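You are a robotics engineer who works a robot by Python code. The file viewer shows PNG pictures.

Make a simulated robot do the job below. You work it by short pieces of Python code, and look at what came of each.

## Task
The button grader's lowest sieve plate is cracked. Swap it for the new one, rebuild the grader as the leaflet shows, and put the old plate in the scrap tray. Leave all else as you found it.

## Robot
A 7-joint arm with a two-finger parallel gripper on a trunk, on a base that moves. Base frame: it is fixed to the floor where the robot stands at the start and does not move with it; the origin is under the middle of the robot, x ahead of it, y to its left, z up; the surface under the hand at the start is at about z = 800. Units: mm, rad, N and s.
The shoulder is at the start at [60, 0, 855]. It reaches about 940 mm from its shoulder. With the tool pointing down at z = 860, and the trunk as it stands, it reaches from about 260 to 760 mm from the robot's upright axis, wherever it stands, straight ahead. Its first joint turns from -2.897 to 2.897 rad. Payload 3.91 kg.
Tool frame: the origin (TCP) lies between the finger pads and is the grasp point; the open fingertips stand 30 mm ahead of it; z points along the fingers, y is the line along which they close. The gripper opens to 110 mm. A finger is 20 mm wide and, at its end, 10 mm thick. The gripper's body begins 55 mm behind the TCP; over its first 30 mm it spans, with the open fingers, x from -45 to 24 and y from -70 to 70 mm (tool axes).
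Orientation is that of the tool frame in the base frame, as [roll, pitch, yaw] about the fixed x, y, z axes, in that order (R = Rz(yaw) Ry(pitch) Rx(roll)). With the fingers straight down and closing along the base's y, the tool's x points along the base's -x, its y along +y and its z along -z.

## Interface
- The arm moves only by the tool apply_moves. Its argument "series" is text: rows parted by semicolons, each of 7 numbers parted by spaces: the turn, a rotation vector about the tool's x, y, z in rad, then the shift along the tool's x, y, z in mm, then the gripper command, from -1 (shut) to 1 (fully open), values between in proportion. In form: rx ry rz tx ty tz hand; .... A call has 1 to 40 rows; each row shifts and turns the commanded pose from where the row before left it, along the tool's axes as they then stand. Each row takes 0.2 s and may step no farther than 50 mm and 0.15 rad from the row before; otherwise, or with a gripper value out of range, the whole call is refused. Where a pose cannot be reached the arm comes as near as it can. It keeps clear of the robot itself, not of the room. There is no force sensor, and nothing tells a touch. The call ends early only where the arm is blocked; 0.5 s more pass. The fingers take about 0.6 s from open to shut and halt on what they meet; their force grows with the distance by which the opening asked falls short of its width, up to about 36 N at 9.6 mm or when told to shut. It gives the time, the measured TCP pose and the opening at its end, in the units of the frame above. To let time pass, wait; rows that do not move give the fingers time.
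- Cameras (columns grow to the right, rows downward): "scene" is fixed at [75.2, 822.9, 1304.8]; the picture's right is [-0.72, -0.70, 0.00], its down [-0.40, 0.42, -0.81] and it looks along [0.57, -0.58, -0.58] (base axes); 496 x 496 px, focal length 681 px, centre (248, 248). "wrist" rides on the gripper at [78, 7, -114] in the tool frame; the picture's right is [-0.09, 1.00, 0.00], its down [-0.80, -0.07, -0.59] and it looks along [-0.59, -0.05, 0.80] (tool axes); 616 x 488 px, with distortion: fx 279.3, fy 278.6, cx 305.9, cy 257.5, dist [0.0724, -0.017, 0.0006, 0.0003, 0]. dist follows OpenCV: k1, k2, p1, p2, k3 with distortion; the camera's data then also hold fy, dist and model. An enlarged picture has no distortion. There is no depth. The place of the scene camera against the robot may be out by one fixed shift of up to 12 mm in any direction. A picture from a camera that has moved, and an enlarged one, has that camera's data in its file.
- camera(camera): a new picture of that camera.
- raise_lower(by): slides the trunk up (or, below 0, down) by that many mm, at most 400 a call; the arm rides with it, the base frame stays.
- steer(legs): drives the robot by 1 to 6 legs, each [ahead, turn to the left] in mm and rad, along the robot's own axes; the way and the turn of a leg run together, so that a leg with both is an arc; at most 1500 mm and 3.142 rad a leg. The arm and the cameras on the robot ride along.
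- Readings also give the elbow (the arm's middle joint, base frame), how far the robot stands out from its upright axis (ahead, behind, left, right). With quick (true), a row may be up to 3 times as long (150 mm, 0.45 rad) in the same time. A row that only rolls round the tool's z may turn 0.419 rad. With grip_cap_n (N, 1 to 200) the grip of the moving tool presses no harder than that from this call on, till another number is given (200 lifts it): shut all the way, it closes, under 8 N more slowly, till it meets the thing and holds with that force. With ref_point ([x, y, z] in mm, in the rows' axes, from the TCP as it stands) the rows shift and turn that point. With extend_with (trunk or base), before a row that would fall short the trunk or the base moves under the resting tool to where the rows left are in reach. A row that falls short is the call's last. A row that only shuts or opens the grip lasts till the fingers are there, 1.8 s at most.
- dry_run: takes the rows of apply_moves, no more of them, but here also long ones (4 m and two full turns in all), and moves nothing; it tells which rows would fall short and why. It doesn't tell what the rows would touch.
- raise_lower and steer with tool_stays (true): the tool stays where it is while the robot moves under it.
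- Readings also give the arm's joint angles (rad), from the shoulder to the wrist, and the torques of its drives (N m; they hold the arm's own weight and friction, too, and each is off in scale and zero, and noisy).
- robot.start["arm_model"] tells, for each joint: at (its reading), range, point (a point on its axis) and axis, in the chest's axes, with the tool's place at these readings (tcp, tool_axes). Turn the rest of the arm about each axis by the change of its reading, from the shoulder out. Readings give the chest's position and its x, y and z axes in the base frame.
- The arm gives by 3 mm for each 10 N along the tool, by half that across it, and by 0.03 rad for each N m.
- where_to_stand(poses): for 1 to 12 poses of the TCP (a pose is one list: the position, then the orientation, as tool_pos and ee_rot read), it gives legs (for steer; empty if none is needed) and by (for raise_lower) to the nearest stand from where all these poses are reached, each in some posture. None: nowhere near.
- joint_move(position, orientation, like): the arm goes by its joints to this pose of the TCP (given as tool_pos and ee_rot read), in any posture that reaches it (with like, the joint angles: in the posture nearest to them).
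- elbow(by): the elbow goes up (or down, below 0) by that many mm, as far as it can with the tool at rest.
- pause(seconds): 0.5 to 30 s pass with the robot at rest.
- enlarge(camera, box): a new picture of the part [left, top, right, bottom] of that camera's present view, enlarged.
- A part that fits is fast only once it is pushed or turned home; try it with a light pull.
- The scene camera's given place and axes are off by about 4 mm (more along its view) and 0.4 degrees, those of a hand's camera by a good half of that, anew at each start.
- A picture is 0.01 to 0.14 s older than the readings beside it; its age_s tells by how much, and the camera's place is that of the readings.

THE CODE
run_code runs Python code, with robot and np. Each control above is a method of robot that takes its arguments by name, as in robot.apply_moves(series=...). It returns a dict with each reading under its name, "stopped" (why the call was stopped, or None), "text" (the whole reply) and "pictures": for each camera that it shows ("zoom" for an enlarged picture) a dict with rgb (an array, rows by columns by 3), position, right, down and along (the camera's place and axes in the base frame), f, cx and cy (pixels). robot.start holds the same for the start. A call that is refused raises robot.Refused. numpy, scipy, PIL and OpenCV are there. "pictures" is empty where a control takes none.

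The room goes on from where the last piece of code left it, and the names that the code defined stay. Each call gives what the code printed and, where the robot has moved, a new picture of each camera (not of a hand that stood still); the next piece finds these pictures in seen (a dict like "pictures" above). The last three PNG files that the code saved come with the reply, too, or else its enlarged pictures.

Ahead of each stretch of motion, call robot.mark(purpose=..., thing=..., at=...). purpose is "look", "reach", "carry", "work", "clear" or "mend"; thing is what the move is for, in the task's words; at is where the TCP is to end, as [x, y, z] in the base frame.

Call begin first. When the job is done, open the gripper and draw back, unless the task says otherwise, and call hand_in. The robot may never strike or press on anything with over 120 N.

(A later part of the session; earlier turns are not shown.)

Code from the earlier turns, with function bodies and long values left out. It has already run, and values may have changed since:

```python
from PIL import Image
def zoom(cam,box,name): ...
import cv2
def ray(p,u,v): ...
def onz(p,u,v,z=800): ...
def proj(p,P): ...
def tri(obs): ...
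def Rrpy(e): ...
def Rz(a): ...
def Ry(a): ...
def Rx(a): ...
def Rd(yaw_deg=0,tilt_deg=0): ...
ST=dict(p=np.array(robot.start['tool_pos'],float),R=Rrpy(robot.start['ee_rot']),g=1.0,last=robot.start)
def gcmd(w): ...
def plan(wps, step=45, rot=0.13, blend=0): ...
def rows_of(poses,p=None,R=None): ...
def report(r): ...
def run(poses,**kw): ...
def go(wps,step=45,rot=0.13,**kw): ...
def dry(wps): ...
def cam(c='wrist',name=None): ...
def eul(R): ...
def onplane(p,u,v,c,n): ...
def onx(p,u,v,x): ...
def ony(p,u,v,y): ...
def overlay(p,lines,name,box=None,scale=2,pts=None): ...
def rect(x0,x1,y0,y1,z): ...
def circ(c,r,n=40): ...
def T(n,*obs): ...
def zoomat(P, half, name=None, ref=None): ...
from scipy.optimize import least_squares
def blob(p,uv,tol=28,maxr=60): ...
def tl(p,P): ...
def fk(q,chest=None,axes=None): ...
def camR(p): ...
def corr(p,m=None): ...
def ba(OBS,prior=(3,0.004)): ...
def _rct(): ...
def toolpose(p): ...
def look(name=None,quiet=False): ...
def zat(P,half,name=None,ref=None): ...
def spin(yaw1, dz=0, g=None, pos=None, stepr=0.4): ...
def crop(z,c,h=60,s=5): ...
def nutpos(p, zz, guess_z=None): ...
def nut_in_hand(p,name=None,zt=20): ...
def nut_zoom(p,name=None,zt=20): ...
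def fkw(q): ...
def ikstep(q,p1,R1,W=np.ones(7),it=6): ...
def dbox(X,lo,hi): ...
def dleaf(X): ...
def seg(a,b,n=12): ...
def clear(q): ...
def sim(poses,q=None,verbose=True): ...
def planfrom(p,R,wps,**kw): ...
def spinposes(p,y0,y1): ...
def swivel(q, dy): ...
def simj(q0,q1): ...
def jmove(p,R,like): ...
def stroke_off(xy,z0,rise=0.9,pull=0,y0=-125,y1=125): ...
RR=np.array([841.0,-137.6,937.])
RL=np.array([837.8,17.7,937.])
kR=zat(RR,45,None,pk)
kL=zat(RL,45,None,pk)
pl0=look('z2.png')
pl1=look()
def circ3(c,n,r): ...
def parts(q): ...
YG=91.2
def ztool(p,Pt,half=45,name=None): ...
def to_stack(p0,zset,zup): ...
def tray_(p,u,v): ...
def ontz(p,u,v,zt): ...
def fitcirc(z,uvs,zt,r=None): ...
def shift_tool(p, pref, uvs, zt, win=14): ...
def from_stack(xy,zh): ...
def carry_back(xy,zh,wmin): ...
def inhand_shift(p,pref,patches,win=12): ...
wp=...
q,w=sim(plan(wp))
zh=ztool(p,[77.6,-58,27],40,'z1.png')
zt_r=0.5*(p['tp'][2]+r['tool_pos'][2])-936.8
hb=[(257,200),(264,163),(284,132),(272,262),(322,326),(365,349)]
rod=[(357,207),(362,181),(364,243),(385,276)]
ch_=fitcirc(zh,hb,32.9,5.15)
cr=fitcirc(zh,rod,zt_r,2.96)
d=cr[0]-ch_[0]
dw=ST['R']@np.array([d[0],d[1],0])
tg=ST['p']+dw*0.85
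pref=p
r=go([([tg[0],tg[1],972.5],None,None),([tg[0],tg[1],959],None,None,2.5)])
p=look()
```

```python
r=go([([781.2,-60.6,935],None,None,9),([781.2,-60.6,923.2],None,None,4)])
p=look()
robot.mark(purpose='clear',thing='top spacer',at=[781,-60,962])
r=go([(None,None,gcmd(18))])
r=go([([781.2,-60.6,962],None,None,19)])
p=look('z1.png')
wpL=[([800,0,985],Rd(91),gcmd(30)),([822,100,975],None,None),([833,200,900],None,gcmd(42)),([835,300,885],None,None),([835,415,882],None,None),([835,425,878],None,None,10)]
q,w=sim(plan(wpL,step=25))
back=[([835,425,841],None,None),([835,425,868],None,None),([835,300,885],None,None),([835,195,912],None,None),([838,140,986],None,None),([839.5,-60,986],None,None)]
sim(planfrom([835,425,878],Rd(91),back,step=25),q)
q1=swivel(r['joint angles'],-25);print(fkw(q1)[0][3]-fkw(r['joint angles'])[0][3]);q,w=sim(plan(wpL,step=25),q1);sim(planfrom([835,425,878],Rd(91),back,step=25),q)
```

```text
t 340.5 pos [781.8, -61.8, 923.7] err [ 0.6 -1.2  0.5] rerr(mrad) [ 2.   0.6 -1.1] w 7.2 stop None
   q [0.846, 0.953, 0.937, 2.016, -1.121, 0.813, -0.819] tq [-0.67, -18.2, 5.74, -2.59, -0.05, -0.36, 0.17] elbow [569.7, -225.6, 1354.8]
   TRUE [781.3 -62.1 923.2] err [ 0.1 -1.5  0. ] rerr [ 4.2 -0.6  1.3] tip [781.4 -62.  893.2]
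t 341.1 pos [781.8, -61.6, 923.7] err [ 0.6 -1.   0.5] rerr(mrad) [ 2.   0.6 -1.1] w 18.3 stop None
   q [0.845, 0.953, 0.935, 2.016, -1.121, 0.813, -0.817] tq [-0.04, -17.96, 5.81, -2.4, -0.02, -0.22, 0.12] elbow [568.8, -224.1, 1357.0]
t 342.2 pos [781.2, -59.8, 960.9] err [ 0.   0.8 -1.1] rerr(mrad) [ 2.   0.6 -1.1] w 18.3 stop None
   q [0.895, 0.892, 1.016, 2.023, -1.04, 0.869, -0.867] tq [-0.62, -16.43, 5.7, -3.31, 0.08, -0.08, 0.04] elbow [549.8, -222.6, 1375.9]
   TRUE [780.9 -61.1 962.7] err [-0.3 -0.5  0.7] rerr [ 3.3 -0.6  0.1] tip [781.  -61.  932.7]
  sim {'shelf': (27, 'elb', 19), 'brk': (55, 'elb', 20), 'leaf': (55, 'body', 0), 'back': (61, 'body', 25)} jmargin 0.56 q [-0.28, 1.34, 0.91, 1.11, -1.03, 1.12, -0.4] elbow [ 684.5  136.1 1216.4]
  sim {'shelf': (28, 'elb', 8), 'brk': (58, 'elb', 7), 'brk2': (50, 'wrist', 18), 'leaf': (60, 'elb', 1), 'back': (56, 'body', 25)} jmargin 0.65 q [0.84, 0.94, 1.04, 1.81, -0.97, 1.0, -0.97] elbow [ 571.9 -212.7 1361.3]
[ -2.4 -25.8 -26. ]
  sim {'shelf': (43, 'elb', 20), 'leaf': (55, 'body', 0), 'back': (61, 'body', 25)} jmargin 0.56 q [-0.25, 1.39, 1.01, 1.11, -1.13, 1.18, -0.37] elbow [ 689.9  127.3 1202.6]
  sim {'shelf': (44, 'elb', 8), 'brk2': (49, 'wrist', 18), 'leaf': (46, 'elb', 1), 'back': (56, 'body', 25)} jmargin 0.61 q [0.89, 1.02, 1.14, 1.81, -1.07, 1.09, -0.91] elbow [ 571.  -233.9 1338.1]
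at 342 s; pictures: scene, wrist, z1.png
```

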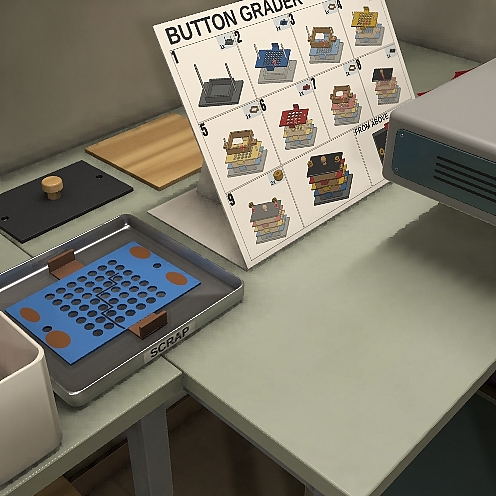

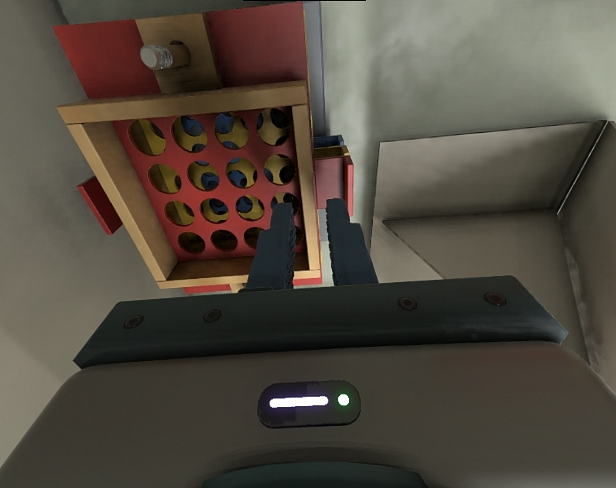

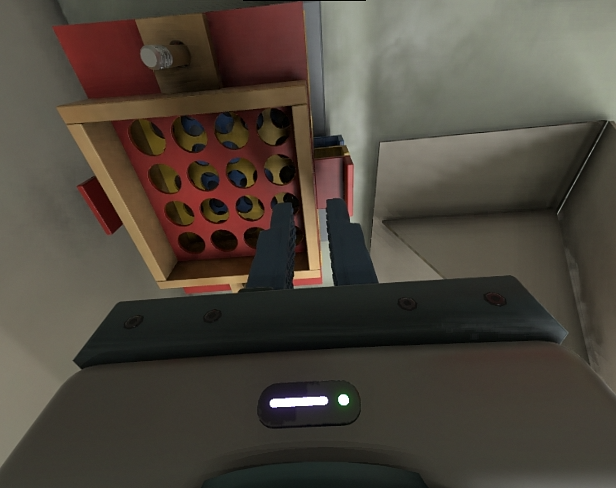

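```python
robot.mark(purpose='reach',thing='lid',at=[835,425,841])
r=robot.elbow(by=-20);report(r)
q,w=sim(plan(wpL,step=35));assert w['shelf'][0]>30
r=go(wpL,step=35);p=look();z=ztool(p,[0,0,50],50,'z2.png');zh=ztool(p,[77.6,0,72],40,'z1.png')
```

```text
t 342.8 pos [780.9, -60.2, 960.7] err [-0.3  0.4 -1.3] rerr(mrad) [ 1.9  2.6 -2.1] w 18.3 stop None
   q [0.946, 0.965, 1.105, 2.021, -1.121, 0.951, -0.817] tq [-0.8, -17.35, 6.65, -2.85, -0.01, -0.19, 0.12] elbow [548.0, -243.5, 1356.2]
  sim {'shelf': (39, 'elb', 12), 'brk': (67, 'elb', 13), 'leaf': (58, 'body', 0), 'back': (61, 'body', 17)} jmargin 0.57 q [-0.25, 1.38, 0.99, 1.11, -1.11, 1.17, -0.37] elbow [ 688.9  129.  1205.4]
t 346.8 pos [835.9, 425.0, 879.4] err [0.9 0.  1.4] rerr(mrad) [-4.   0.5 -0.7] w 42.0 stop None
   q [-0.279, 1.37, 0.976, 1.098, -1.087, 1.166, -0.382] tq [0.04, -25.0, 6.17, -2.87, -0.04, -0.24, 0.12] elbow [687.0, 131.3, 1207.1]
   TRUE [833.8 424.4 878.8] err [-1.2 -0.6  0.8] rerr [-4.6  0.9  0.7] tip [833.8 424.2 848.8]
at 347 s; pictures: scene, wrist, z2.png, z1.png
```

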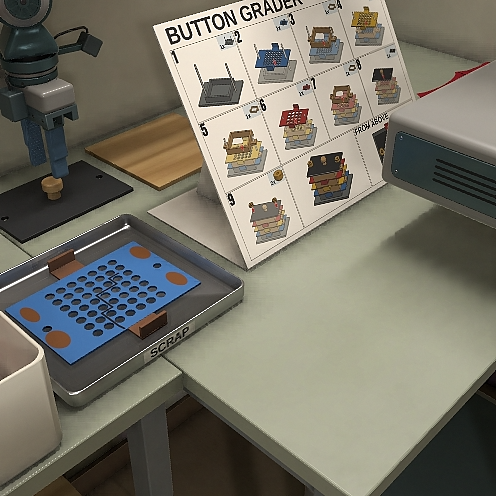

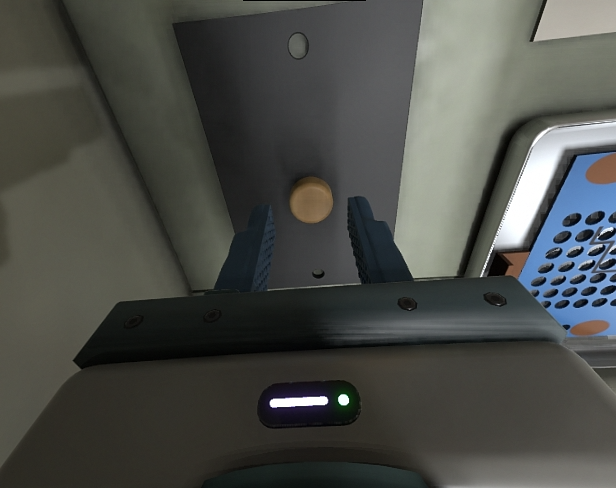

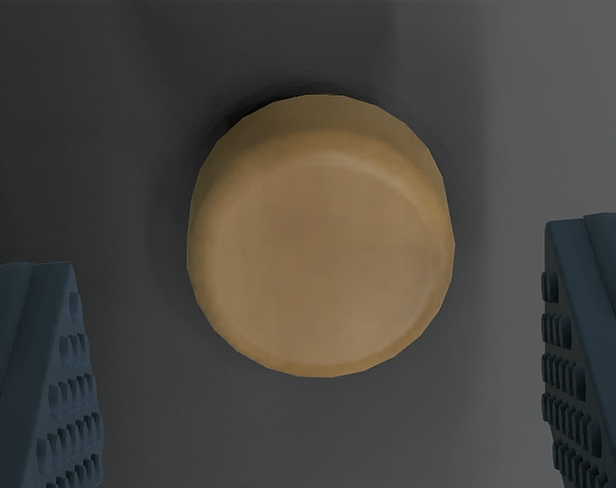

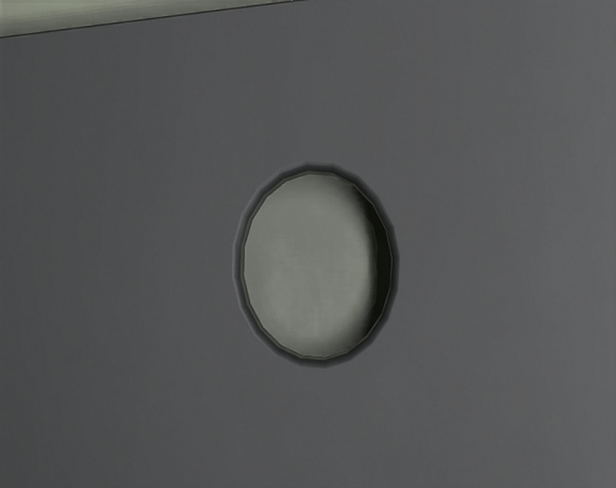

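```python
zl_=ztool(p,[-77.6,0,73],30,'z1.png')
A=ontz(zh,316.5,264.5,73);print(A)
zl2=zl_
uv=proj(corr(zl_),zl_['tp']+zl_['tR']@np.array([-78.5,0.5,73]))[0];print(uv)
```

```text
[76.6  0.2 73. ]
[322.4 256.6]
at 347 s; pictures: z1.png
```

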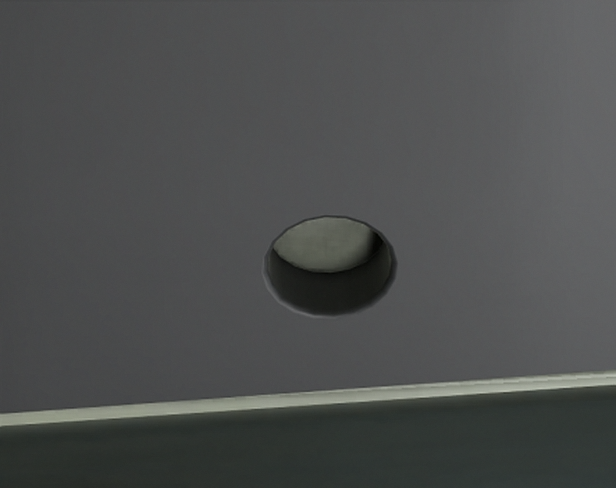

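```python
B=ontz(zl2,329.5,266,73);print(B,'span',np.linalg.norm(A-B),'yaw in tool',np.degrees(np.arctan2(A[1]-B[1],A[0]-B[0])))
c=(A+B)/2;dw=p['tR']@np.array([c[0],c[1],0]);print(dw)
r=go([([835+dw[0]*0.8,425+dw[1]*0.8,839.8],None,gcmd(38),10)])
p=look()
r=go([(None,None,-1)]);assert 24<r['width']<29
pg=look()
robot.mark(purpose='carry',thing='lid',at=[839.5,-60,956])
r=go([(ST['p']+[0,0,28],None,None,10)]);assert r['width']>24
p=look()
Image.fromarray((0.5*p['rgb']+0.5*pl1['rgb']).astype(np.uint8)*2//1).resize((1232,976),Image.BICUBIC).save('z2.png') if False else Image.fromarray(np.clip(0.8*p['rgb']+0.8*pl1['rgb'],0,255).astype(np.uint8)).resize((1232,976),Image.BICUBIC).save('z2.png')
```

```text
[-79.6   1.   73. ] span 156.18314209880955 yaw in tool -0.31043392599855346
[-0.6  1.5 -0. ]
t 348.2 pos [836.0, 425.5, 838.9] err [ 1.5 -0.7 -0.9] rerr(mrad) [-4.   0.5 -0.7] w 38.7 stop None
   q [-0.293, 1.447, 0.969, 1.059, -1.134, 1.131, -0.38] tq [0.25, -25.5, 6.2, -2.54, 0.04, -0.16, 0.11] elbow [689.4, 136.6, 1178.5]
   TRUE [835.4 425.1 838.2] err [ 0.9 -1.1 -1.6] rerr [-4.3  1.   0.6] tip [835.3 425.  808.2]
t 348.8 pos [836.2, 424.2, 838.3] err [ 1.7 -2.  -1.5] rerr(mrad) [-4.   0.5 -0.7] w 26.6 stop None
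   q [-0.293, 1.447, 0.969, 1.056, -1.134, 1.131, -0.384] tq [-0.08, -24.46, 6.13, -3.22, 0.01, 0.03, 0.01] elbow [689.4, 136.6, 1178.5]
   TRUE [834.9 425.8 838.9] err [ 0.4 -0.4 -0.9] rerr [-3.5  0.5  1.5] tip [834.9 425.7 808.9]
t 350.3 pos [833.7, 425.4, 868.2] err [-0.8 -0.8  0.4] rerr(mrad) [-4.   0.5 -0.7] w 26.6 stop None
   q [-0.281, 1.393, 0.977, 1.096, -1.108, 1.154, -0.372] tq [0.07, -26.12, 6.61, -3.2, 0.04, -0.15, 0.09] elbow [685.0, 130.1, 1198.7]
   TRUE [832.7 426.3 867.1] err [-1.8  0.1 -0.7] rerr [-2.7  0.9 -0.9] tip [832.7 426.2 837.1]
at 350 s; pictures: scene, wrist, z2.png
```

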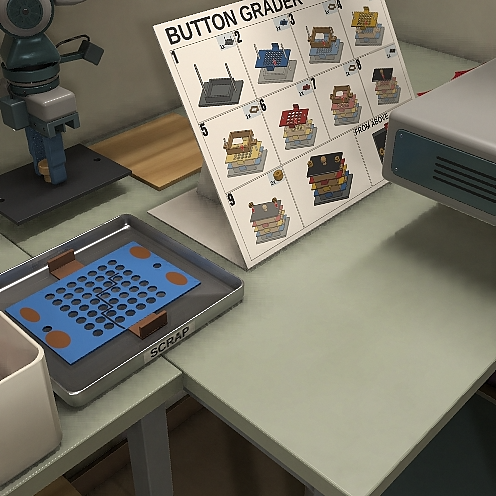

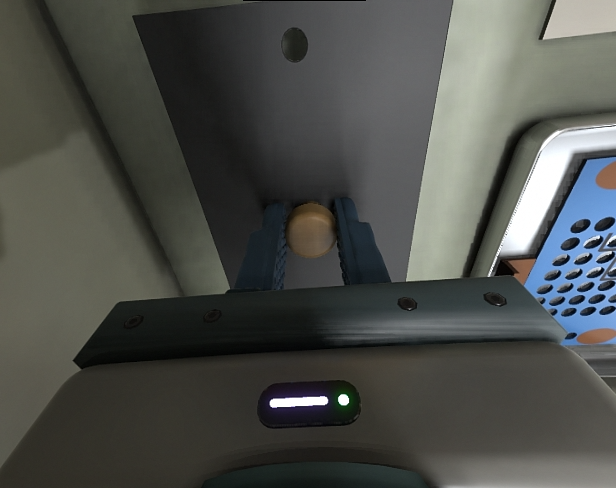

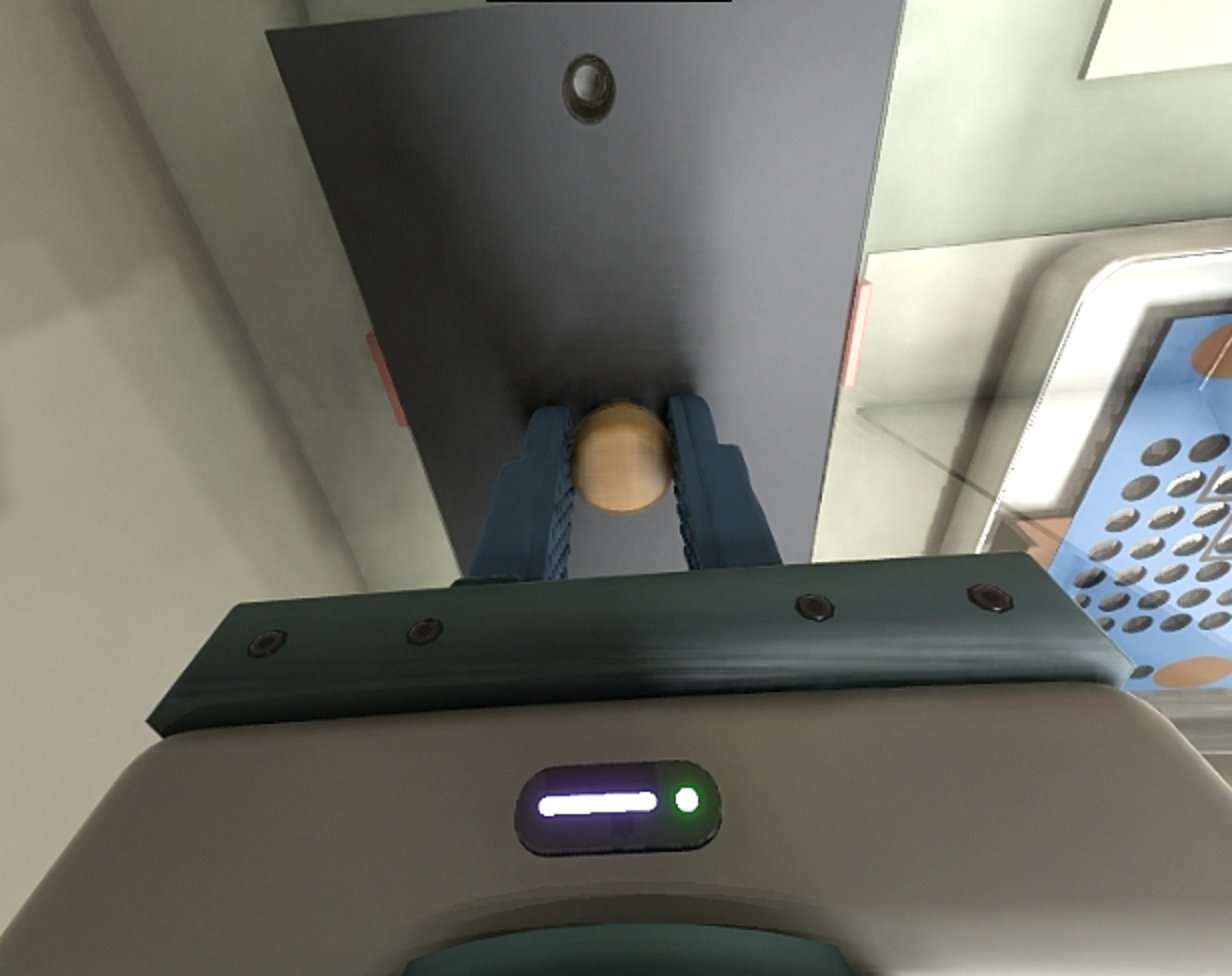

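```python
wp=[([835,300,882],None,None,30),([835,200,905],None,None,30),([838,145,988],None,None,25)]
wp2=[([839.6,-35,989],Rd(91.1),None,32),([839.8,-60.2,986],None,None,10),([839.8,-60.2,979],None,None,3)]
q,w=sim(plan(wp+wp2));assert w['shelf'][0]>28
r=go(wp);assert r['width']>24
r=go(wp2);assert r['width']>24
p=look();zh=ztool(p,[77.6,0,33],40,'z1.png')
```

```text
sim {'shelf': (39, 'elb', 3), 'brk2': (47, 'wrist', 12), 'back': (56, 'body', 24)} jmargin 0.7 q [0.87, 1.01, 1.1, 1.81, -1.06, 1.05, -0.92] elbow [ 573.7 -228.4 1341.6]
t 353.4 pos [836.5, 142.2, 987.7] err [-1.5 -2.8 -0.3] rerr(mrad) [-3.   0.5 -0.7] w 26.6 stop None
   q [0.445, 1.012, 1.11, 1.758, -1.038, 1.082, -0.552] tq [-0.47, -19.18, 7.25, -3.89, 0.06, -0.05, 0.12] elbow [647.4, -116.2, 1342.2]
t 356.0 pos [841.0, -62.6, 980.3] err [ 1.2 -2.4  1.3] rerr(mrad) [-3.   0.5 -2.4] w 26.6 stop None
   q [0.86, 1.019, 1.115, 1.81, -1.068, 1.061, -0.913] tq [-0.47, -18.93, 7.38, -3.69, 0.0, -0.15, 0.12] elbow [577.4, -232.5, 1342.1]
   TRUE [839.5 -61.8 979.7] err [-0.3 -1.6  0.7] rerr [ 0.6  0.1 -1.1] tip [839.5 -61.8 949.7]
at 356 s; pictures: scene, wrist, z1.png
```

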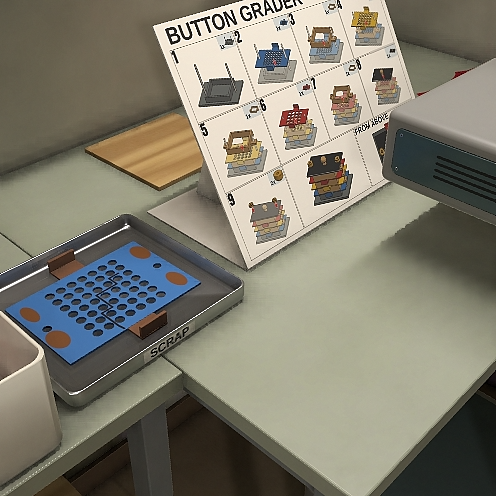

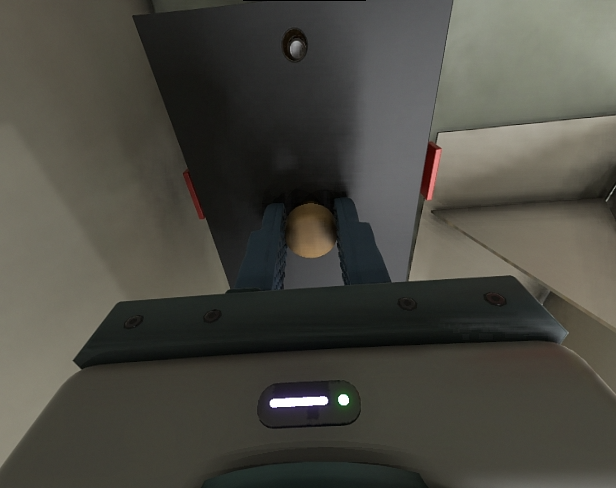

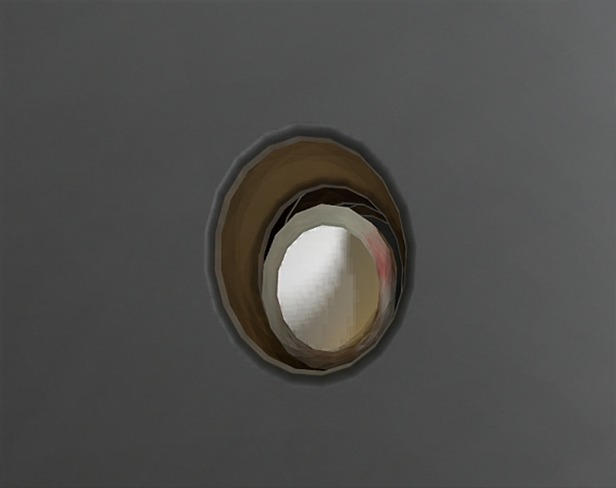

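```python
ch_=fitcirc(zh,[(215,250),(310,136),(408,255),(318,374)],38.7);cr=fitcirc(zh,[(277,288),(327,226),(380,290),(328,351)],43);print(ch_,cr)
d=cr[0]-ch_[0];dw=ST['R']@np.array([d[0],d[1],0]);print('move',dw)
def edge_pts(p,rows,c0,c1,sign):
    g=cv2.GaussianBlur(p['rgb'].astype(np.float32).sum(2),(0,0),0.8);out=[]
    for v,ca,cb in zip(rows,c0,c1):
        d=sign*np.gradient(g[v,ca:cb]);i=int(d.argmax());i=min(max(i,1),len(d)-2)
        out.append((ca+i+0.5*(d[i-1]-d[i+1])/(d[i-1]-2*d[i]+d[i+1]),v))
    return out
for pic in (p,pl0):
    res=[]
    for (ua,va,ub,vb,sg) in ((451,10,411,275,1),(136,25,224,278,-1)):
        rows=[v for v in range(va,vb,6) if not 135<v<225];cs=[int(ua+(ub-ua)*(v-va)/(vb-va)) for v in rows]
        E=np.array([ontz(pic,u,v,33)[:2] for u,v in edge_pts(pic,rows,[c-9 for c in cs],[c+9 for c in cs],sg)])
        k=np.polyfit(E[:,0],E[:,1],1);ok=np.abs(np.polyval(k,E[:,0])-E[:,1])<0.6;k=np.polyfit(E[ok,0],E[ok,1],1)
        res.append((round(np.degrees(k[0]),2),round(k[1],1),int(ok.sum())))
    print(res)
```

```text
(array([77. , -0.4]), 5.332873786126093) (array([75.5,  0.2]), 2.9336765975933288)
move [-0.7  1.5  0. ]
[(np.float64(-1.55), np.float64(62.5), 27), (np.float64(-0.17), np.float64(-61.4), 28)]
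[(np.float64(-4.97), np.float64(65.3), 8), (np.float64(-0.44), np.float64(-60.8), 28)]
at 356 s; pictures: none, as the robot has not moved
```

```python
pref=p;tg=ST['p']+dw*0.8
r=go([([tg[0],tg[1],977.5],None,None),([tg[0],tg[1],967],None,None,2.5)])
p=look();za=ztool(p,[77.6,0,33],40,'z1.png');print(inhand_shift(p,pref,[(140,25),(222,270),(310,228)]))
```

```text
t 357.5 pos [841.5, -60.0, 965.7] err [ 2.2 -1.  -1.3] rerr(mrad) [-2.  -1.6 -2.4] w 26.6 stop None
   q [0.846, 1.035, 1.091, 1.812, -1.087, 1.038, -0.899] tq [-0.2, -19.47, 7.55, -3.17, -0.01, -0.22, 0.11] elbow [581.9, -230.0, 1335.0]
   TRUE [839.3 -59.5 966.6] err [ 0.1 -0.6 -0.4] rerr [-2.1  0.5 -1. ] tip [839.3 -59.6 936.6]
[(0, 0, 0.99), (0, 0, 0.99), (0, 0, 0.99)]
at 358 s; pictures: scene, wrist, z1.png
```

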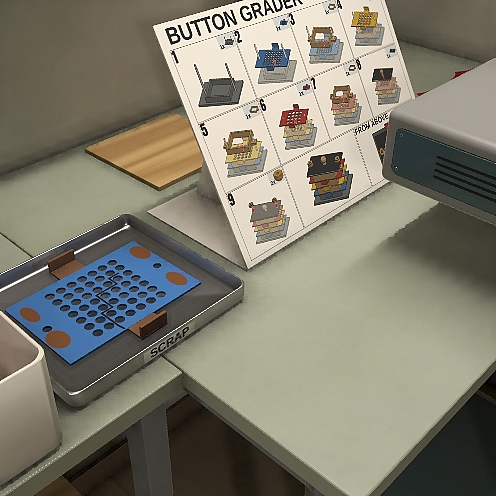

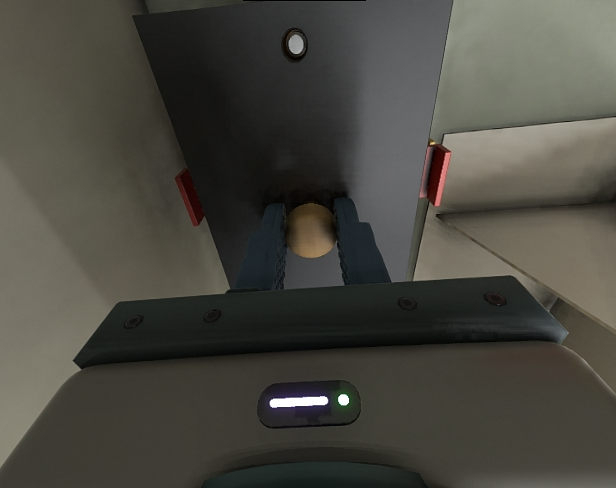

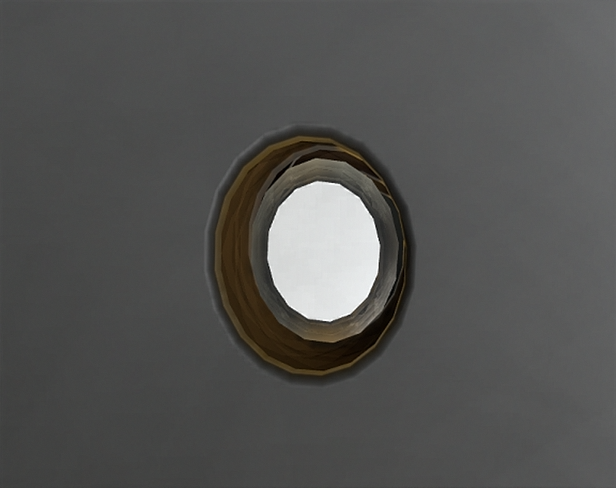

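```python
r=go([([839.0,-59.0,954.0],None,None,3.5)])
p=look()
robot.mark(purpose='clear',thing='lid',at=[839.5,-60.5,1000])
r=go([(None,None,gcmd(42))])
r=go([([839.3,-60,1000],None,None,16)])
p=look();kR2=zat(RR,45,None,p);kL2=zat(RL,45,None,p);pk2=p
Image.fromarray(np.vstack([np.hstack([kR['rgb'],kL['rgb']]),np.hstack([kR2['rgb'],kL2['rgb']])])).save('z1.png')
```

```text
t 358.7 pos [840.5, -61.1, 955.1] err [ 1.5 -2.1  1.1] rerr(mrad) [-3.  -1.6 -2.4] w 26.6 stop None
   q [0.845, 1.056, 1.086, 1.815, -1.114, 1.033, -0.883] tq [-0.47, -19.44, 7.48, -2.62, 0.2, -0.26, 0.11] elbow [584.0, -230.0, 1326.6]
   TRUE [837.8 -60.1 954.2] err [-1.2 -1.1  0.2] rerr [-1.5  0.8 -0.9] tip [837.8 -60.1 924.2]
t 359.3 pos [840.5, -60.7, 955.0] err [ 1.5 -1.7  1. ] rerr(mrad) [-3.  -1.6 -2.4] w 41.8 stop None
   q [0.845, 1.056, 1.086, 1.815, -1.114, 1.033, -0.883] tq [0.1, -19.17, 7.0, -2.65, -0.01, -0.23, 0.12] elbow [584.0, -230.0, 1326.6]
t 360.4 pos [838.5, -60.1, 1000.3] err [-0.8 -0.1  0.3] rerr(mrad) [-3.  -1.6 -2.4] w 41.8 stop None
   q [0.873, 0.984, 1.145, 1.805, -1.03, 1.089, -0.93] tq [-0.6, -17.83, 6.85, -3.69, 0.06, -0.06, 0.06] elbow [566.1, -225.0, 1350.3]
   TRUE [838.5 -59.5 999.8] err [-0.8  0.5 -0.2] rerr [-2.7 -0.9 -1.1] tip [838.5 -59.6 969.8]
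at 360 s; pictures: scene, wrist, z1.png
```

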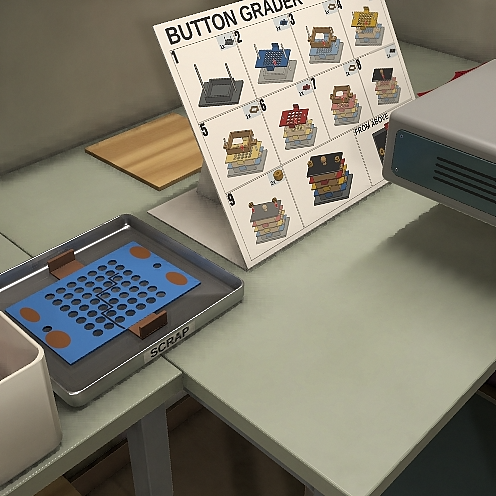

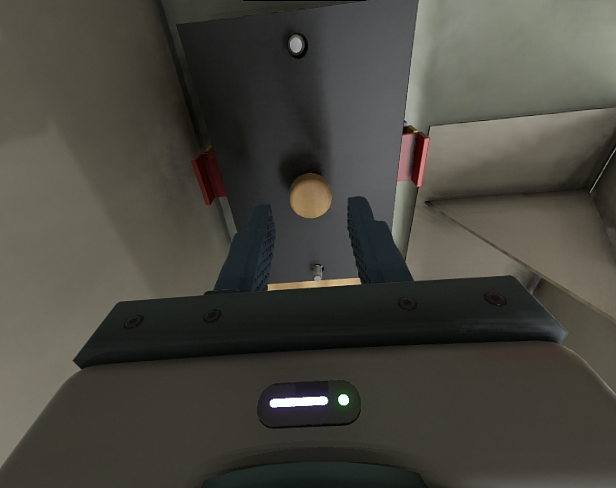

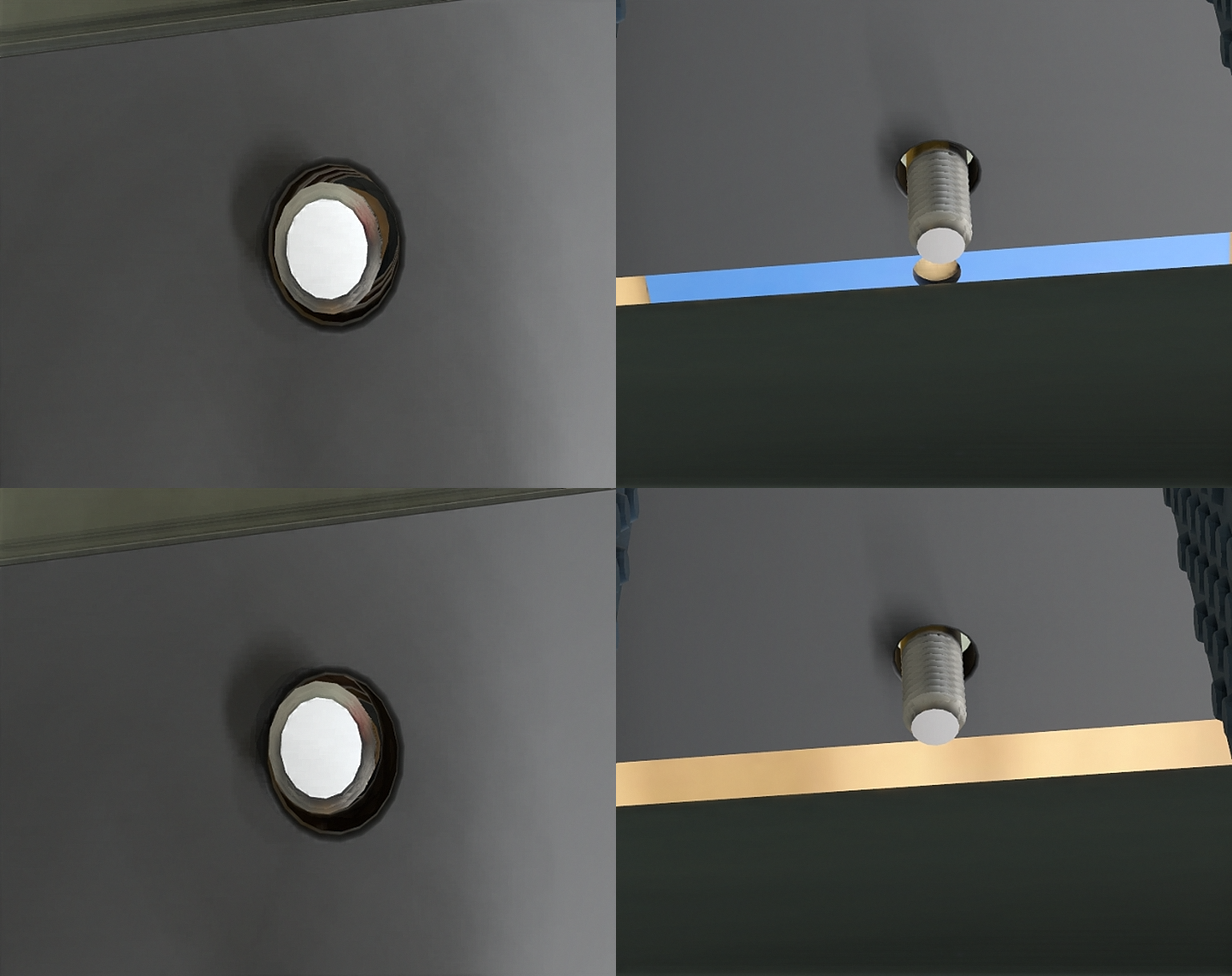

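```python
robot.mark(purpose='reach',thing='left nut',at=[800,-233,832.5])
wp=[([815,-170,990],Rd(90),None),([802,-228,950],None,None),([800.5,-232.5,885],None,None,30),([800.5,-232.5,866],None,None,8)]
q,w=sim(plan(wp));assert min(v[0] for v in w.values())>12
r=go(wp);p=look();z=ztool(p,[0,0,51],45,'z1.png')
```

```text
sim {'back': (64, 'body', 0)} jmargin 0.75 q [1.12, 1.2, 0.95, 1.74, -1.24, 0.93, -1.18] elbow [ 520.7 -310.7 1269.9]
t 363.1 pos [799.6, -236.2, 866.1] err [-0.9 -3.7  0.1] rerr(mrad) [-2.  -0.4  2.8] w 41.8 stop None
   q [1.11, 1.204, 0.951, 1.74, -1.241, 0.935, -1.178] tq [0.16, -20.56, 7.24, -2.31, 0.12, -0.08, 0.05] elbow [521.6, -315.1, 1268.7]
   TRUE [ 797.2 -234.5  866.3] err [-3.3 -2.   0.3] rerr [-2.   1.5  3.5] tip [ 797.2 -234.6  836.3]
at 363 s; pictures: scene, wrist, z1.png
```

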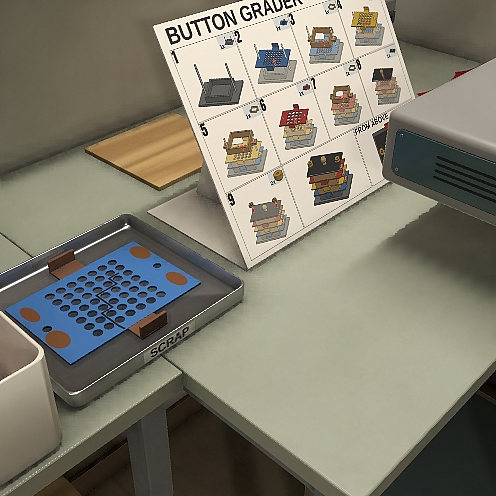

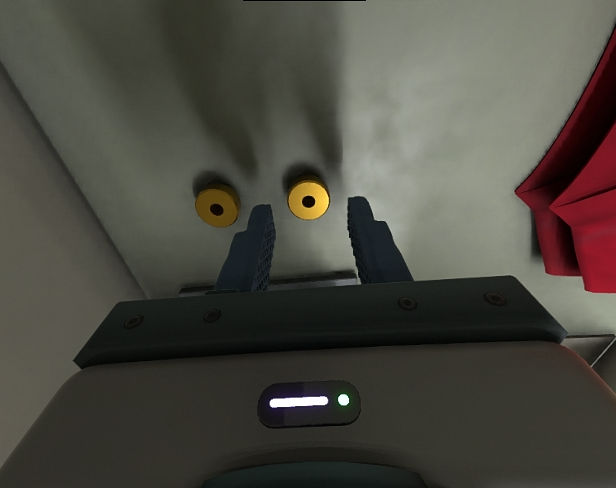

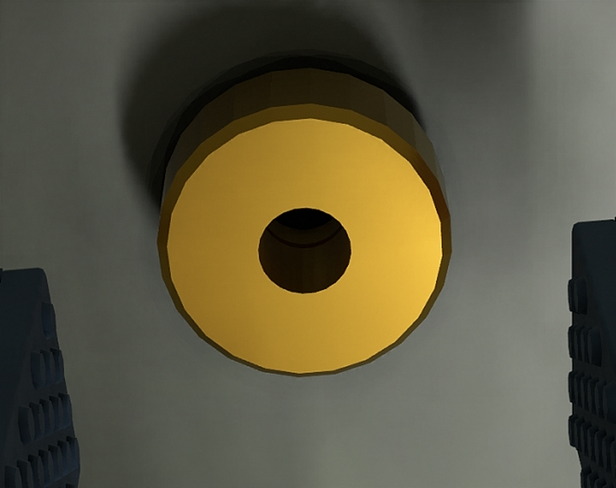

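```python
def edge_fit(z,c0,r0,zt,band=0.9,n=72):
    # refine a circle (tool frame, level at zt) on the strongest colour edge near it
    im=cv2.GaussianBlur(z['rgb'].astype(np.float32),(0,0),1.0);c0=np.array(c0,float);cz=corr(z)
    for it in range(2):
        P=[]
        for a in np.linspace(0,2*np.pi,n,endpoint=False):
            rr=np.linspace(r0-band,r0+band,41);X=np.c_[c0[0]+rr*np.cos(a),c0[1]+rr*np.sin(a),np.full(41,zt)]
            uv=proj(cz,z['tp']+X@z['tR'].T).astype(np.float32)
            if uv.min()<1 or uv[:,0].max()>614 or uv[:,1].max()>486: continue
            s=cv2.remap(im,uv[None,:,0],uv[None,:,1],cv2.INTER_LINEAR)[0];g=np.linalg.norm(np.gradient(s,axis=0),axis=1);P.append(X[g.argmax(),:2])
        P=np.array(P);s=least_squares(lambda x:np.linalg.norm(P-x[:2],axis=1)-x[2],[*c0,r0],loss='cauchy',f_scale=0.08);c0,r0=s.x[:2],s.x[2];band=0.5
    return c0,round(float(r0),3),round(float(np.median(np.abs(s.fun))),3)
c0,r0=fitcirc(z,[(259,251),(305,208),(351,250),(305,293)],51.2)
cb=edge_fit(z,c0,r0,51.2);ct=edge_fit(z,cb[0],fitcirc(z,[(168,246),(442,240),(308,118),(303,373)],51.2)[1],51.2,0.4);print(np.round(cb[0],2).tolist(),cb[1:],np.round(ct[0],2).tolist(),ct[1:])
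RB,RT=cb[1],ct[1]
dw=p['tR']@np.array([cb[0][0],cb[0][1],0]);print(dw)
r=go([([800.5+dw[0]*0.6,-232.5+dw[1]*0.3-0.8,832.3],None,gcmd(36),7)])
p=look();z=ztool(p,[0,0,18],45,'z1.png')
cb=edge_fit(z,[0,0],RB,17.7,band=2.0);print(np.round(cb[0],2).tolist(),cb[1:])
```

```text
[-0.7, -0.86] (4.314, 0.018) [-0.7, -0.85] (12.808, 0.027)
[ 0.9  0.7 -0. ]
t 364.6 pos [800.5, -233.9, 833.5] err [-0.5 -0.8  1.2] rerr(mrad) [-0.   1.6  2.8] w 35.7 stop None
   q [1.086, 1.265, 0.915, 1.714, -1.293, 0.906, -1.155] tq [-0.06, -21.02, 6.96, -1.49, 0.0, -0.16, 0.11] elbow [527.4, -316.5, 1246.6]
   TRUE [ 799.4 -234.6  833. ] err [-1.6 -1.5  0.7] rerr [-1.3  1.1  1.8] tip [ 799.4 -234.7  803. ]
[0.76, 0.5] (4.319, 0.014)
at 365 s; pictures: scene, wrist, z1.png
```

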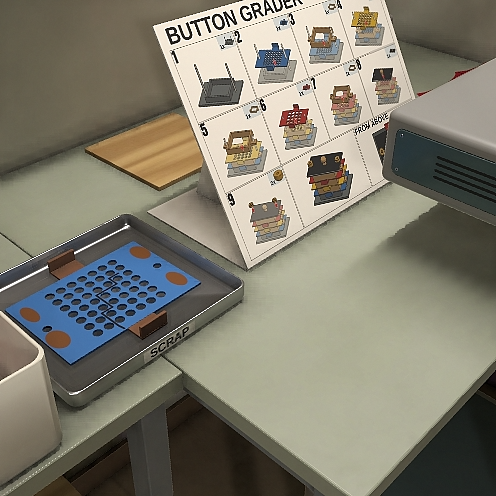

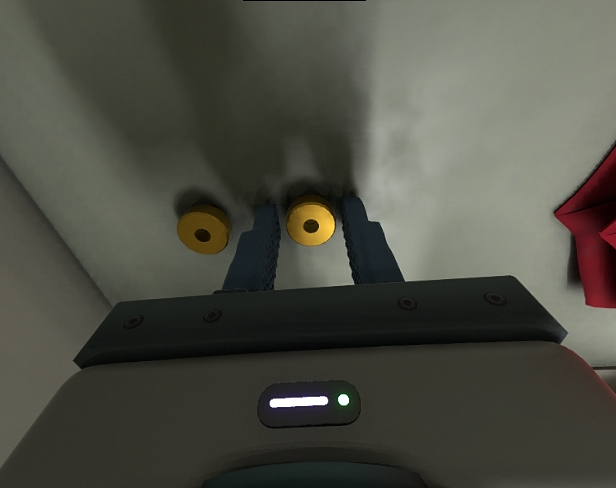

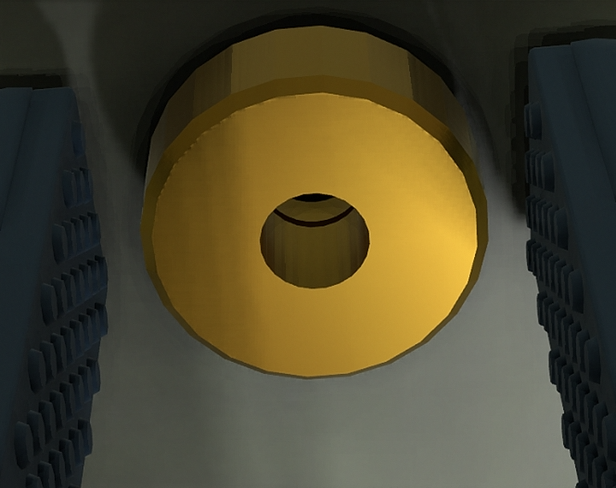

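```python
r=go([(None,None,-1)]);assert r['width']>24
robot.mark(purpose='carry',thing='left nut',at=[838,18,959])
r=go([([801,-232,850],None,None,9),([803,-228,960],None,None,28)]);assert r['width']>24
wp=[([812,-190,1000],Rd(98),None,35),([836,-5,1008],Rd(125),None,36),([838.3,17.8,1006],None,None,10)]
q,w=sim(plan(wp+[([838.3,17.8,958],None,None)]));assert w['shelf'][0]>30
sim(spinposes([838.3,17.8,958],125,-125),q)
r=go(wp);ST['yaw']=125;assert r['width']>24
p=look();zn_=ztool(p,[0,0,18],45,'z1.png');zr_=zat(RL,40,'z2.png',p);ph1=p;rh1=r
cb=edge_fit(zn_,[0.7,0],RB,17.9,band=2.0);print(np.round(cb[0],2).tolist(),cb[1:])
```

```text
t 365.2 pos [800.0, -232.6, 832.4] err [-1.   0.5  0.1] rerr(mrad) [-0.   1.6  2.8] w 25.2 stop None
   q [1.086, 1.264, 0.913, 1.716, -1.293, 0.904, -1.152] tq [-0.17, -20.75, 7.01, -1.85, 0.02, -0.17, 0.08] elbow [527.4, -316.5, 1246.6]
t 366.9 pos [804.9, -228.3, 958.9] err [ 1.9 -0.3 -1.1] rerr(mrad) [-0.   1.6  2.8] w 25.2 stop None
   q [1.162, 1.073, 1.091, 1.761, -1.105, 1.061, -1.23] tq [-0.43, -19.07, 6.96, -3.35, 0.02, -0.07, 0.08] elbow [497.6, -300.2, 1320.0]
  sim {'back': (48, 'cam', 10)} jmargin 0.72 q [0.75, 1.1, 1.16, 1.83, -1.17, 1.09, -1.29] elbow [ 611.7 -207.4 1311. ]
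  sim {'leaf': (57, 'cam', 5), 'back': (37, 'cam', 12)} jmargin 0.48 q [0.24, 0.72, 0.35, 1.83, -0.38, 0.66, 2.52] elbow [ 604.5  -50.6 1417.1]
t 369.5 pos [838.9, 16.0, 1006.9] err [ 0.6 -1.8  0.9] rerr(mrad) [-0.2  5.5 -0.1] w 25.2 stop None
   q [0.764, 1.037, 1.236, 1.815, -1.087, 1.164, -1.333] tq [-0.37, -17.84, 7.42, -3.5, 0.03, -0.21, 0.13] elbow [597.0, -210.7, 1337.2]
   TRUE [ 836.7   16.1 1007.2] err [-1.6 -1.7  1.2] rerr [1.4 2.7 0.1] tip [836.6  16.1 977.2]
[1.14, 0.21] (4.321, 0.013)
at 369 s; pictures: scene, wrist, z1.png, z2.png
```

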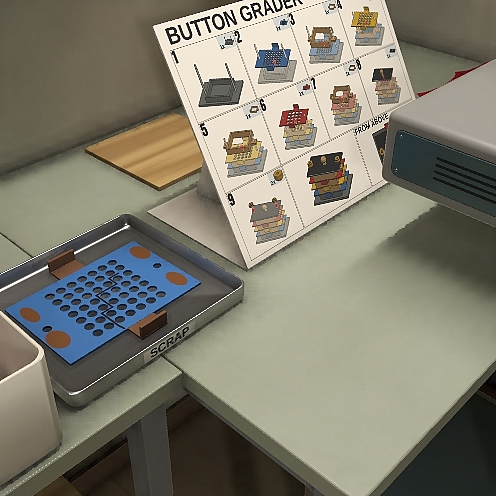

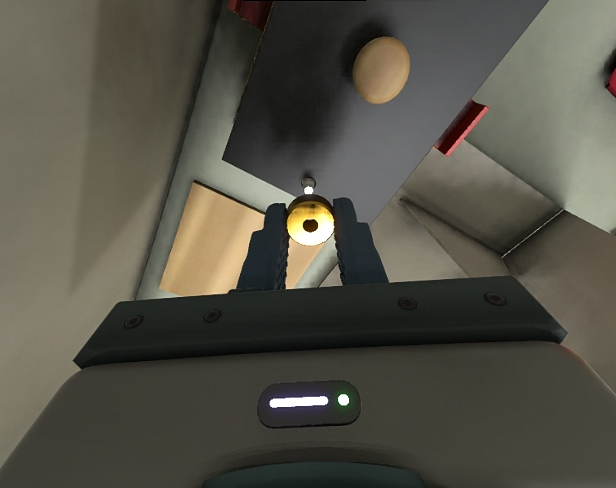

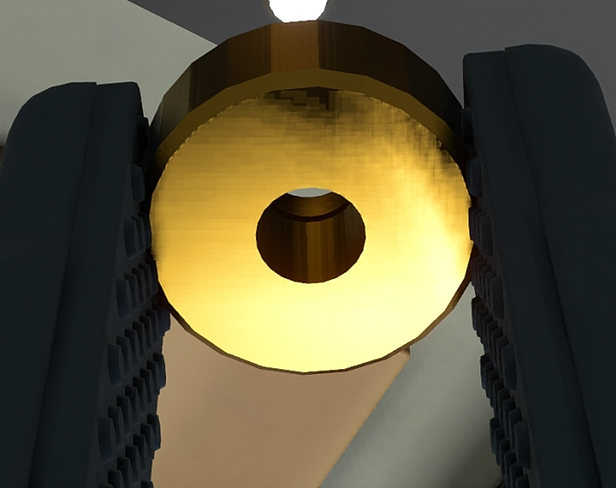

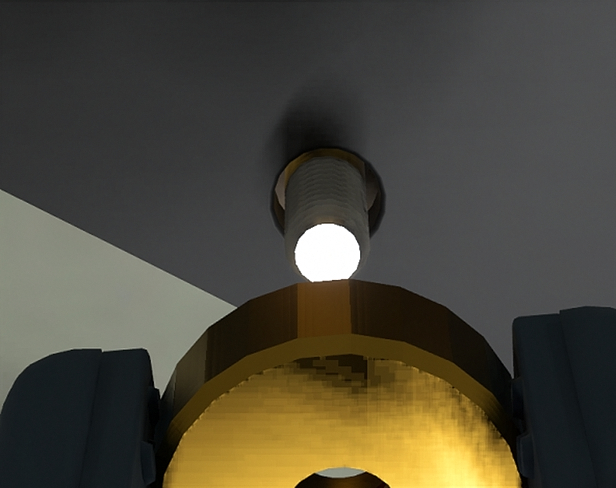

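```python
ZLID=922.3
def find_edge(p,A,B,n=40,band=2.5,mask=None):
    # points of the strongest edge near the level segment A-B (world), in world coordinates
    im=cv2.GaussianBlur(p['rgb'].astype(np.float32),(0,0),0.7);cz=corr(p)
    A=np.array(A,float);B=np.array(B,float);d=(B-A)/np.linalg.norm(B-A);nr=np.array([-d[1],d[0],0]);out=[]
    for s in np.linspace(0,1,n):
        X=A+(B-A)*s+np.outer(np.linspace(-band,band,51),nr);uv=proj(cz,X).astype(np.float32);u,v=uv[25]
        if uv.min()<3 or uv[:,0].max()>612 or v>283-(u-300)*0.06 or (232<u<395 and v>190): continue
        g=np.linalg.norm(np.gradient(cv2.remap(im,uv[None,:,0],uv[None,:,1],cv2.INTER_CUBIC)[0],axis=0),axis=1);g=np.convolve(g,np.ones(5)/5,'same');i=g.argmax()
        if 3<i<47 and g[i]>0.8: out.append(uv[i])
    return np.array(out)
ya=np.radians(1.25);ex=np.array([np.cos(ya),np.sin(ya),0]);ey=np.array([-np.sin(ya),np.cos(ya),0])
def lid_fit(p,c0,half=None,fix_z=False,verbose=True):
    # lid centre (x,y), height and yaw as this picture sees them
    hx,hy=(61.5,92.0) if half is None else half
    c0=np.array([c0[0],c0[1],ZLID]);E=[]
    for nm,a,b in (('far',hx*ex-hy*ey,hx*ex+hy*ey),('near',-hx*ex-hy*ey,-hx*ex+hy*ey),('left',-hx*ex+hy*ey,hx*ex+hy*ey),('right',-hx*ex-hy*ey,hx*ex-hy*ey)):
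        uv=find_edge(p,c0+a+(b-a)*0.03,c0+b-(b-a)*0.03,n=70,band=3.5)
        for u,v in uv: E.append((nm,*ray(corr(p),float(u),float(v))))
    def res(x):
        e1=np.array([np.cos(x[3]),np.sin(x[3])]);e2=np.array([-e1[1],e1[0]]);o=[]
        z=ZLID if fix_z else x[2];h=x[2] if fix_z else hx
        for nm,O,D in E:
            X=(O+D*(z-O[2])/D[2])[:2]-x[:2]
            o.append({'far':X@e1-h,'near':X@e1+h,'left':X@e2-hy,'right':X@e2+hy}[nm])
        return np.array(o)
    s=least_squares(res,[c0[0],c0[1],hx if fix_z else ZLID,ya],loss='cauchy',f_scale=0.15,x_scale=[1,1,1,0.01])
    if verbose: print('   lid',np.round(s.x[:3],2).tolist(),'yaw',round(np.degrees(s.x[3]),2),{k:(int(sum(e[0]==k and abs(f)<0.4 for e,f in zip(E,s.fun))),sum(e[0]==k for e in E)) for k in('far','near','left','right')})
    return s.x
LC=[839.0,-60.0]
for pic in (pk2,ph1): lid_fit(pic,LC,fix_z=True);lid_fit(pic,LC)
bl=blob(zr_,(327,254),40);print(bl,onz(corr(zr_),327.5,254,936.8))
print('pk2 rods',onz(corr(kR2),321,260,936.8),onz(corr(kL2),319,239,936.8))
```

```text
lid [838.53, -58.19, 60.98] yaw 1.37 {'far': (29, 30), 'near': (39, 40), 'left': (0, 0), 'right': (15, 15)}
   lid [838.58, -58.3, 920.66] yaw 1.37 {'far': (29, 30), 'near': (39, 40), 'left': (0, 0), 'right': (15, 15)}
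   lid [838.38, -59.58, 61.16] yaw 1.4 {'far': (19, 32), 'near': (29, 43), 'left': (27, 27), 'right': (0, 0)}
   lid [838.64, -59.36, 921.98] yaw 1.29 {'far': (14, 32), 'near': (31, 43), 'left': (27, 27), 'right': (0, 0)}
(np.float64(326.90962199312713), np.float64(252.85773195876288), np.float64(30.434877505829245)) [836.3  17.8 936.8]
pk2 rods [ 840.6 -136.7  936.8] [836.7  16.8 936.8]
at 369 s; pictures: none, as the robot has not moved
```

```python
f0=lid_fit(ph1,LC,fix_z=True);HX=f0[2];RELL=onz(corr(zr_),327.2,253.5,936.8)[:2]-f0[:2]
NUT=np.array([1.14,0.21,32.9])
def nut_offset(p,REL,NUT):
    f=lid_fit(p,LC,half=(HX,92.0));f2=lid_fit(p,LC,half=(HX,92.0),fix_z=True,verbose=False)
    nb=p['tp']+p['tR']@NUT
    d1=f[:2]+REL-nb[:2];d2=f2[:2]+REL-nb[:2]
    print('   rod-nut free z',np.round(d1,2).tolist(),'gap',round(nb[2]-(f[2]+14.5),2),'| fixed z',np.round(d2,2).tolist(),'gap',round(nb[2]-936.8,2))
    return (d1+d2)/2
r=go([([837.6,19.3,980],None,None,9),([837.6,19.3,972.2],None,None,3)])
p=look();d=nut_offset(p,RELL,NUT)
```

```text
lid [838.38, -59.58, 61.16] yaw 1.4 {'far': (19, 32), 'near': (29, 43), 'left': (27, 27), 'right': (0, 0)}
t 371.1 pos [838.2, 19.8, 973.2] err [0.6 0.5 1. ] rerr(mrad) [ 1.   3.8 -2.1] w 25.2 stop None
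   q [0.74, 1.091, 1.185, 1.831, -1.155, 1.115, -1.292] tq [-0.29, -18.64, 7.53, -2.69, -0.04, -0.24, 0.13] elbow [606.9, -208.0, 1321.6]
   TRUE [835.7  17.9 971.3] err [-1.9 -1.4 -0.9] rerr [-0.1  1.4  1. ] tip [835.6  17.9 941.3]
   lid [838.48, -60.73, 920.65] yaw 1.39 {'far': (24, 30), 'near': (39, 48), 'left': (11, 11), 'right': (0, 0)}
   rod-nut free z [0.35, -0.18] gap 3.3 | fixed z [0.75, -0.98] gap 1.65
at 371 s; pictures: scene, wrist
```

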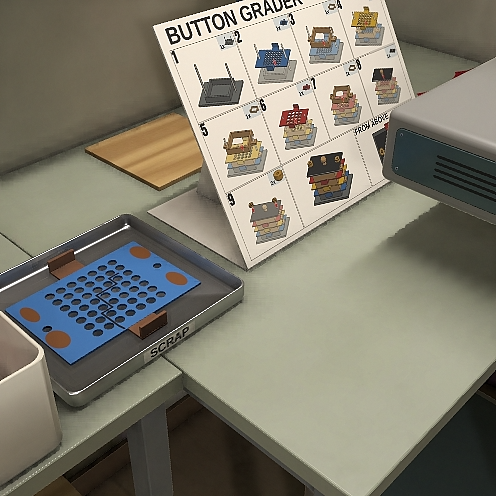

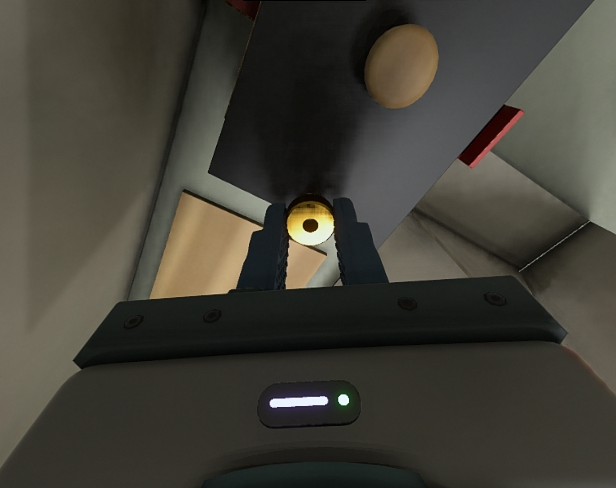

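```python
tgt=ST['p']+np.array([0.35,-0.4,0])
robot.mark(purpose='carry',thing='left nut',at=[float(tgt[0]),float(tgt[1]),959.5])
go([([tgt[0],tgt[1],971.0],None,-1),([tgt[0],tgt[1],965.0],None,-1,2.0)])
p=look('w.png')
dd=nut_offset(p,RELL,NUT)
z=nut_zoom(p,'z.png')
```

```text
t 372.2 pos [837.1, 19.3, 965.4] err [-0.9  0.4  0.4] rerr(mrad) [-0.2  5.5 -2.1] w 25.2 stop None
   q [0.737, 1.1, 1.175, 1.827, -1.162, 1.108, -1.292] tq [-0.13, -18.68, 7.43, -2.78, -0.13, -0.2, 0.13] elbow [610.7, -207.3, 1316.3]
   TRUE [835.8  19.1 965.6] err [-2.2  0.2  0.6] rerr [ 1.6  3.1 -0.3] tip [835.7  19.2 935.6]
   lid [837.61, -58.97, 921.33] yaw 1.37 {'far': (23, 30), 'near': (42, 48), 'left': (9, 9), 'right': (0, 0)}
   rod-nut free z [-0.56, 0.28] gap -3.1 | fixed z [-0.31, -0.21] gap -4.07
at 372 s; pictures: scene, wrist, w.png, z.png
```

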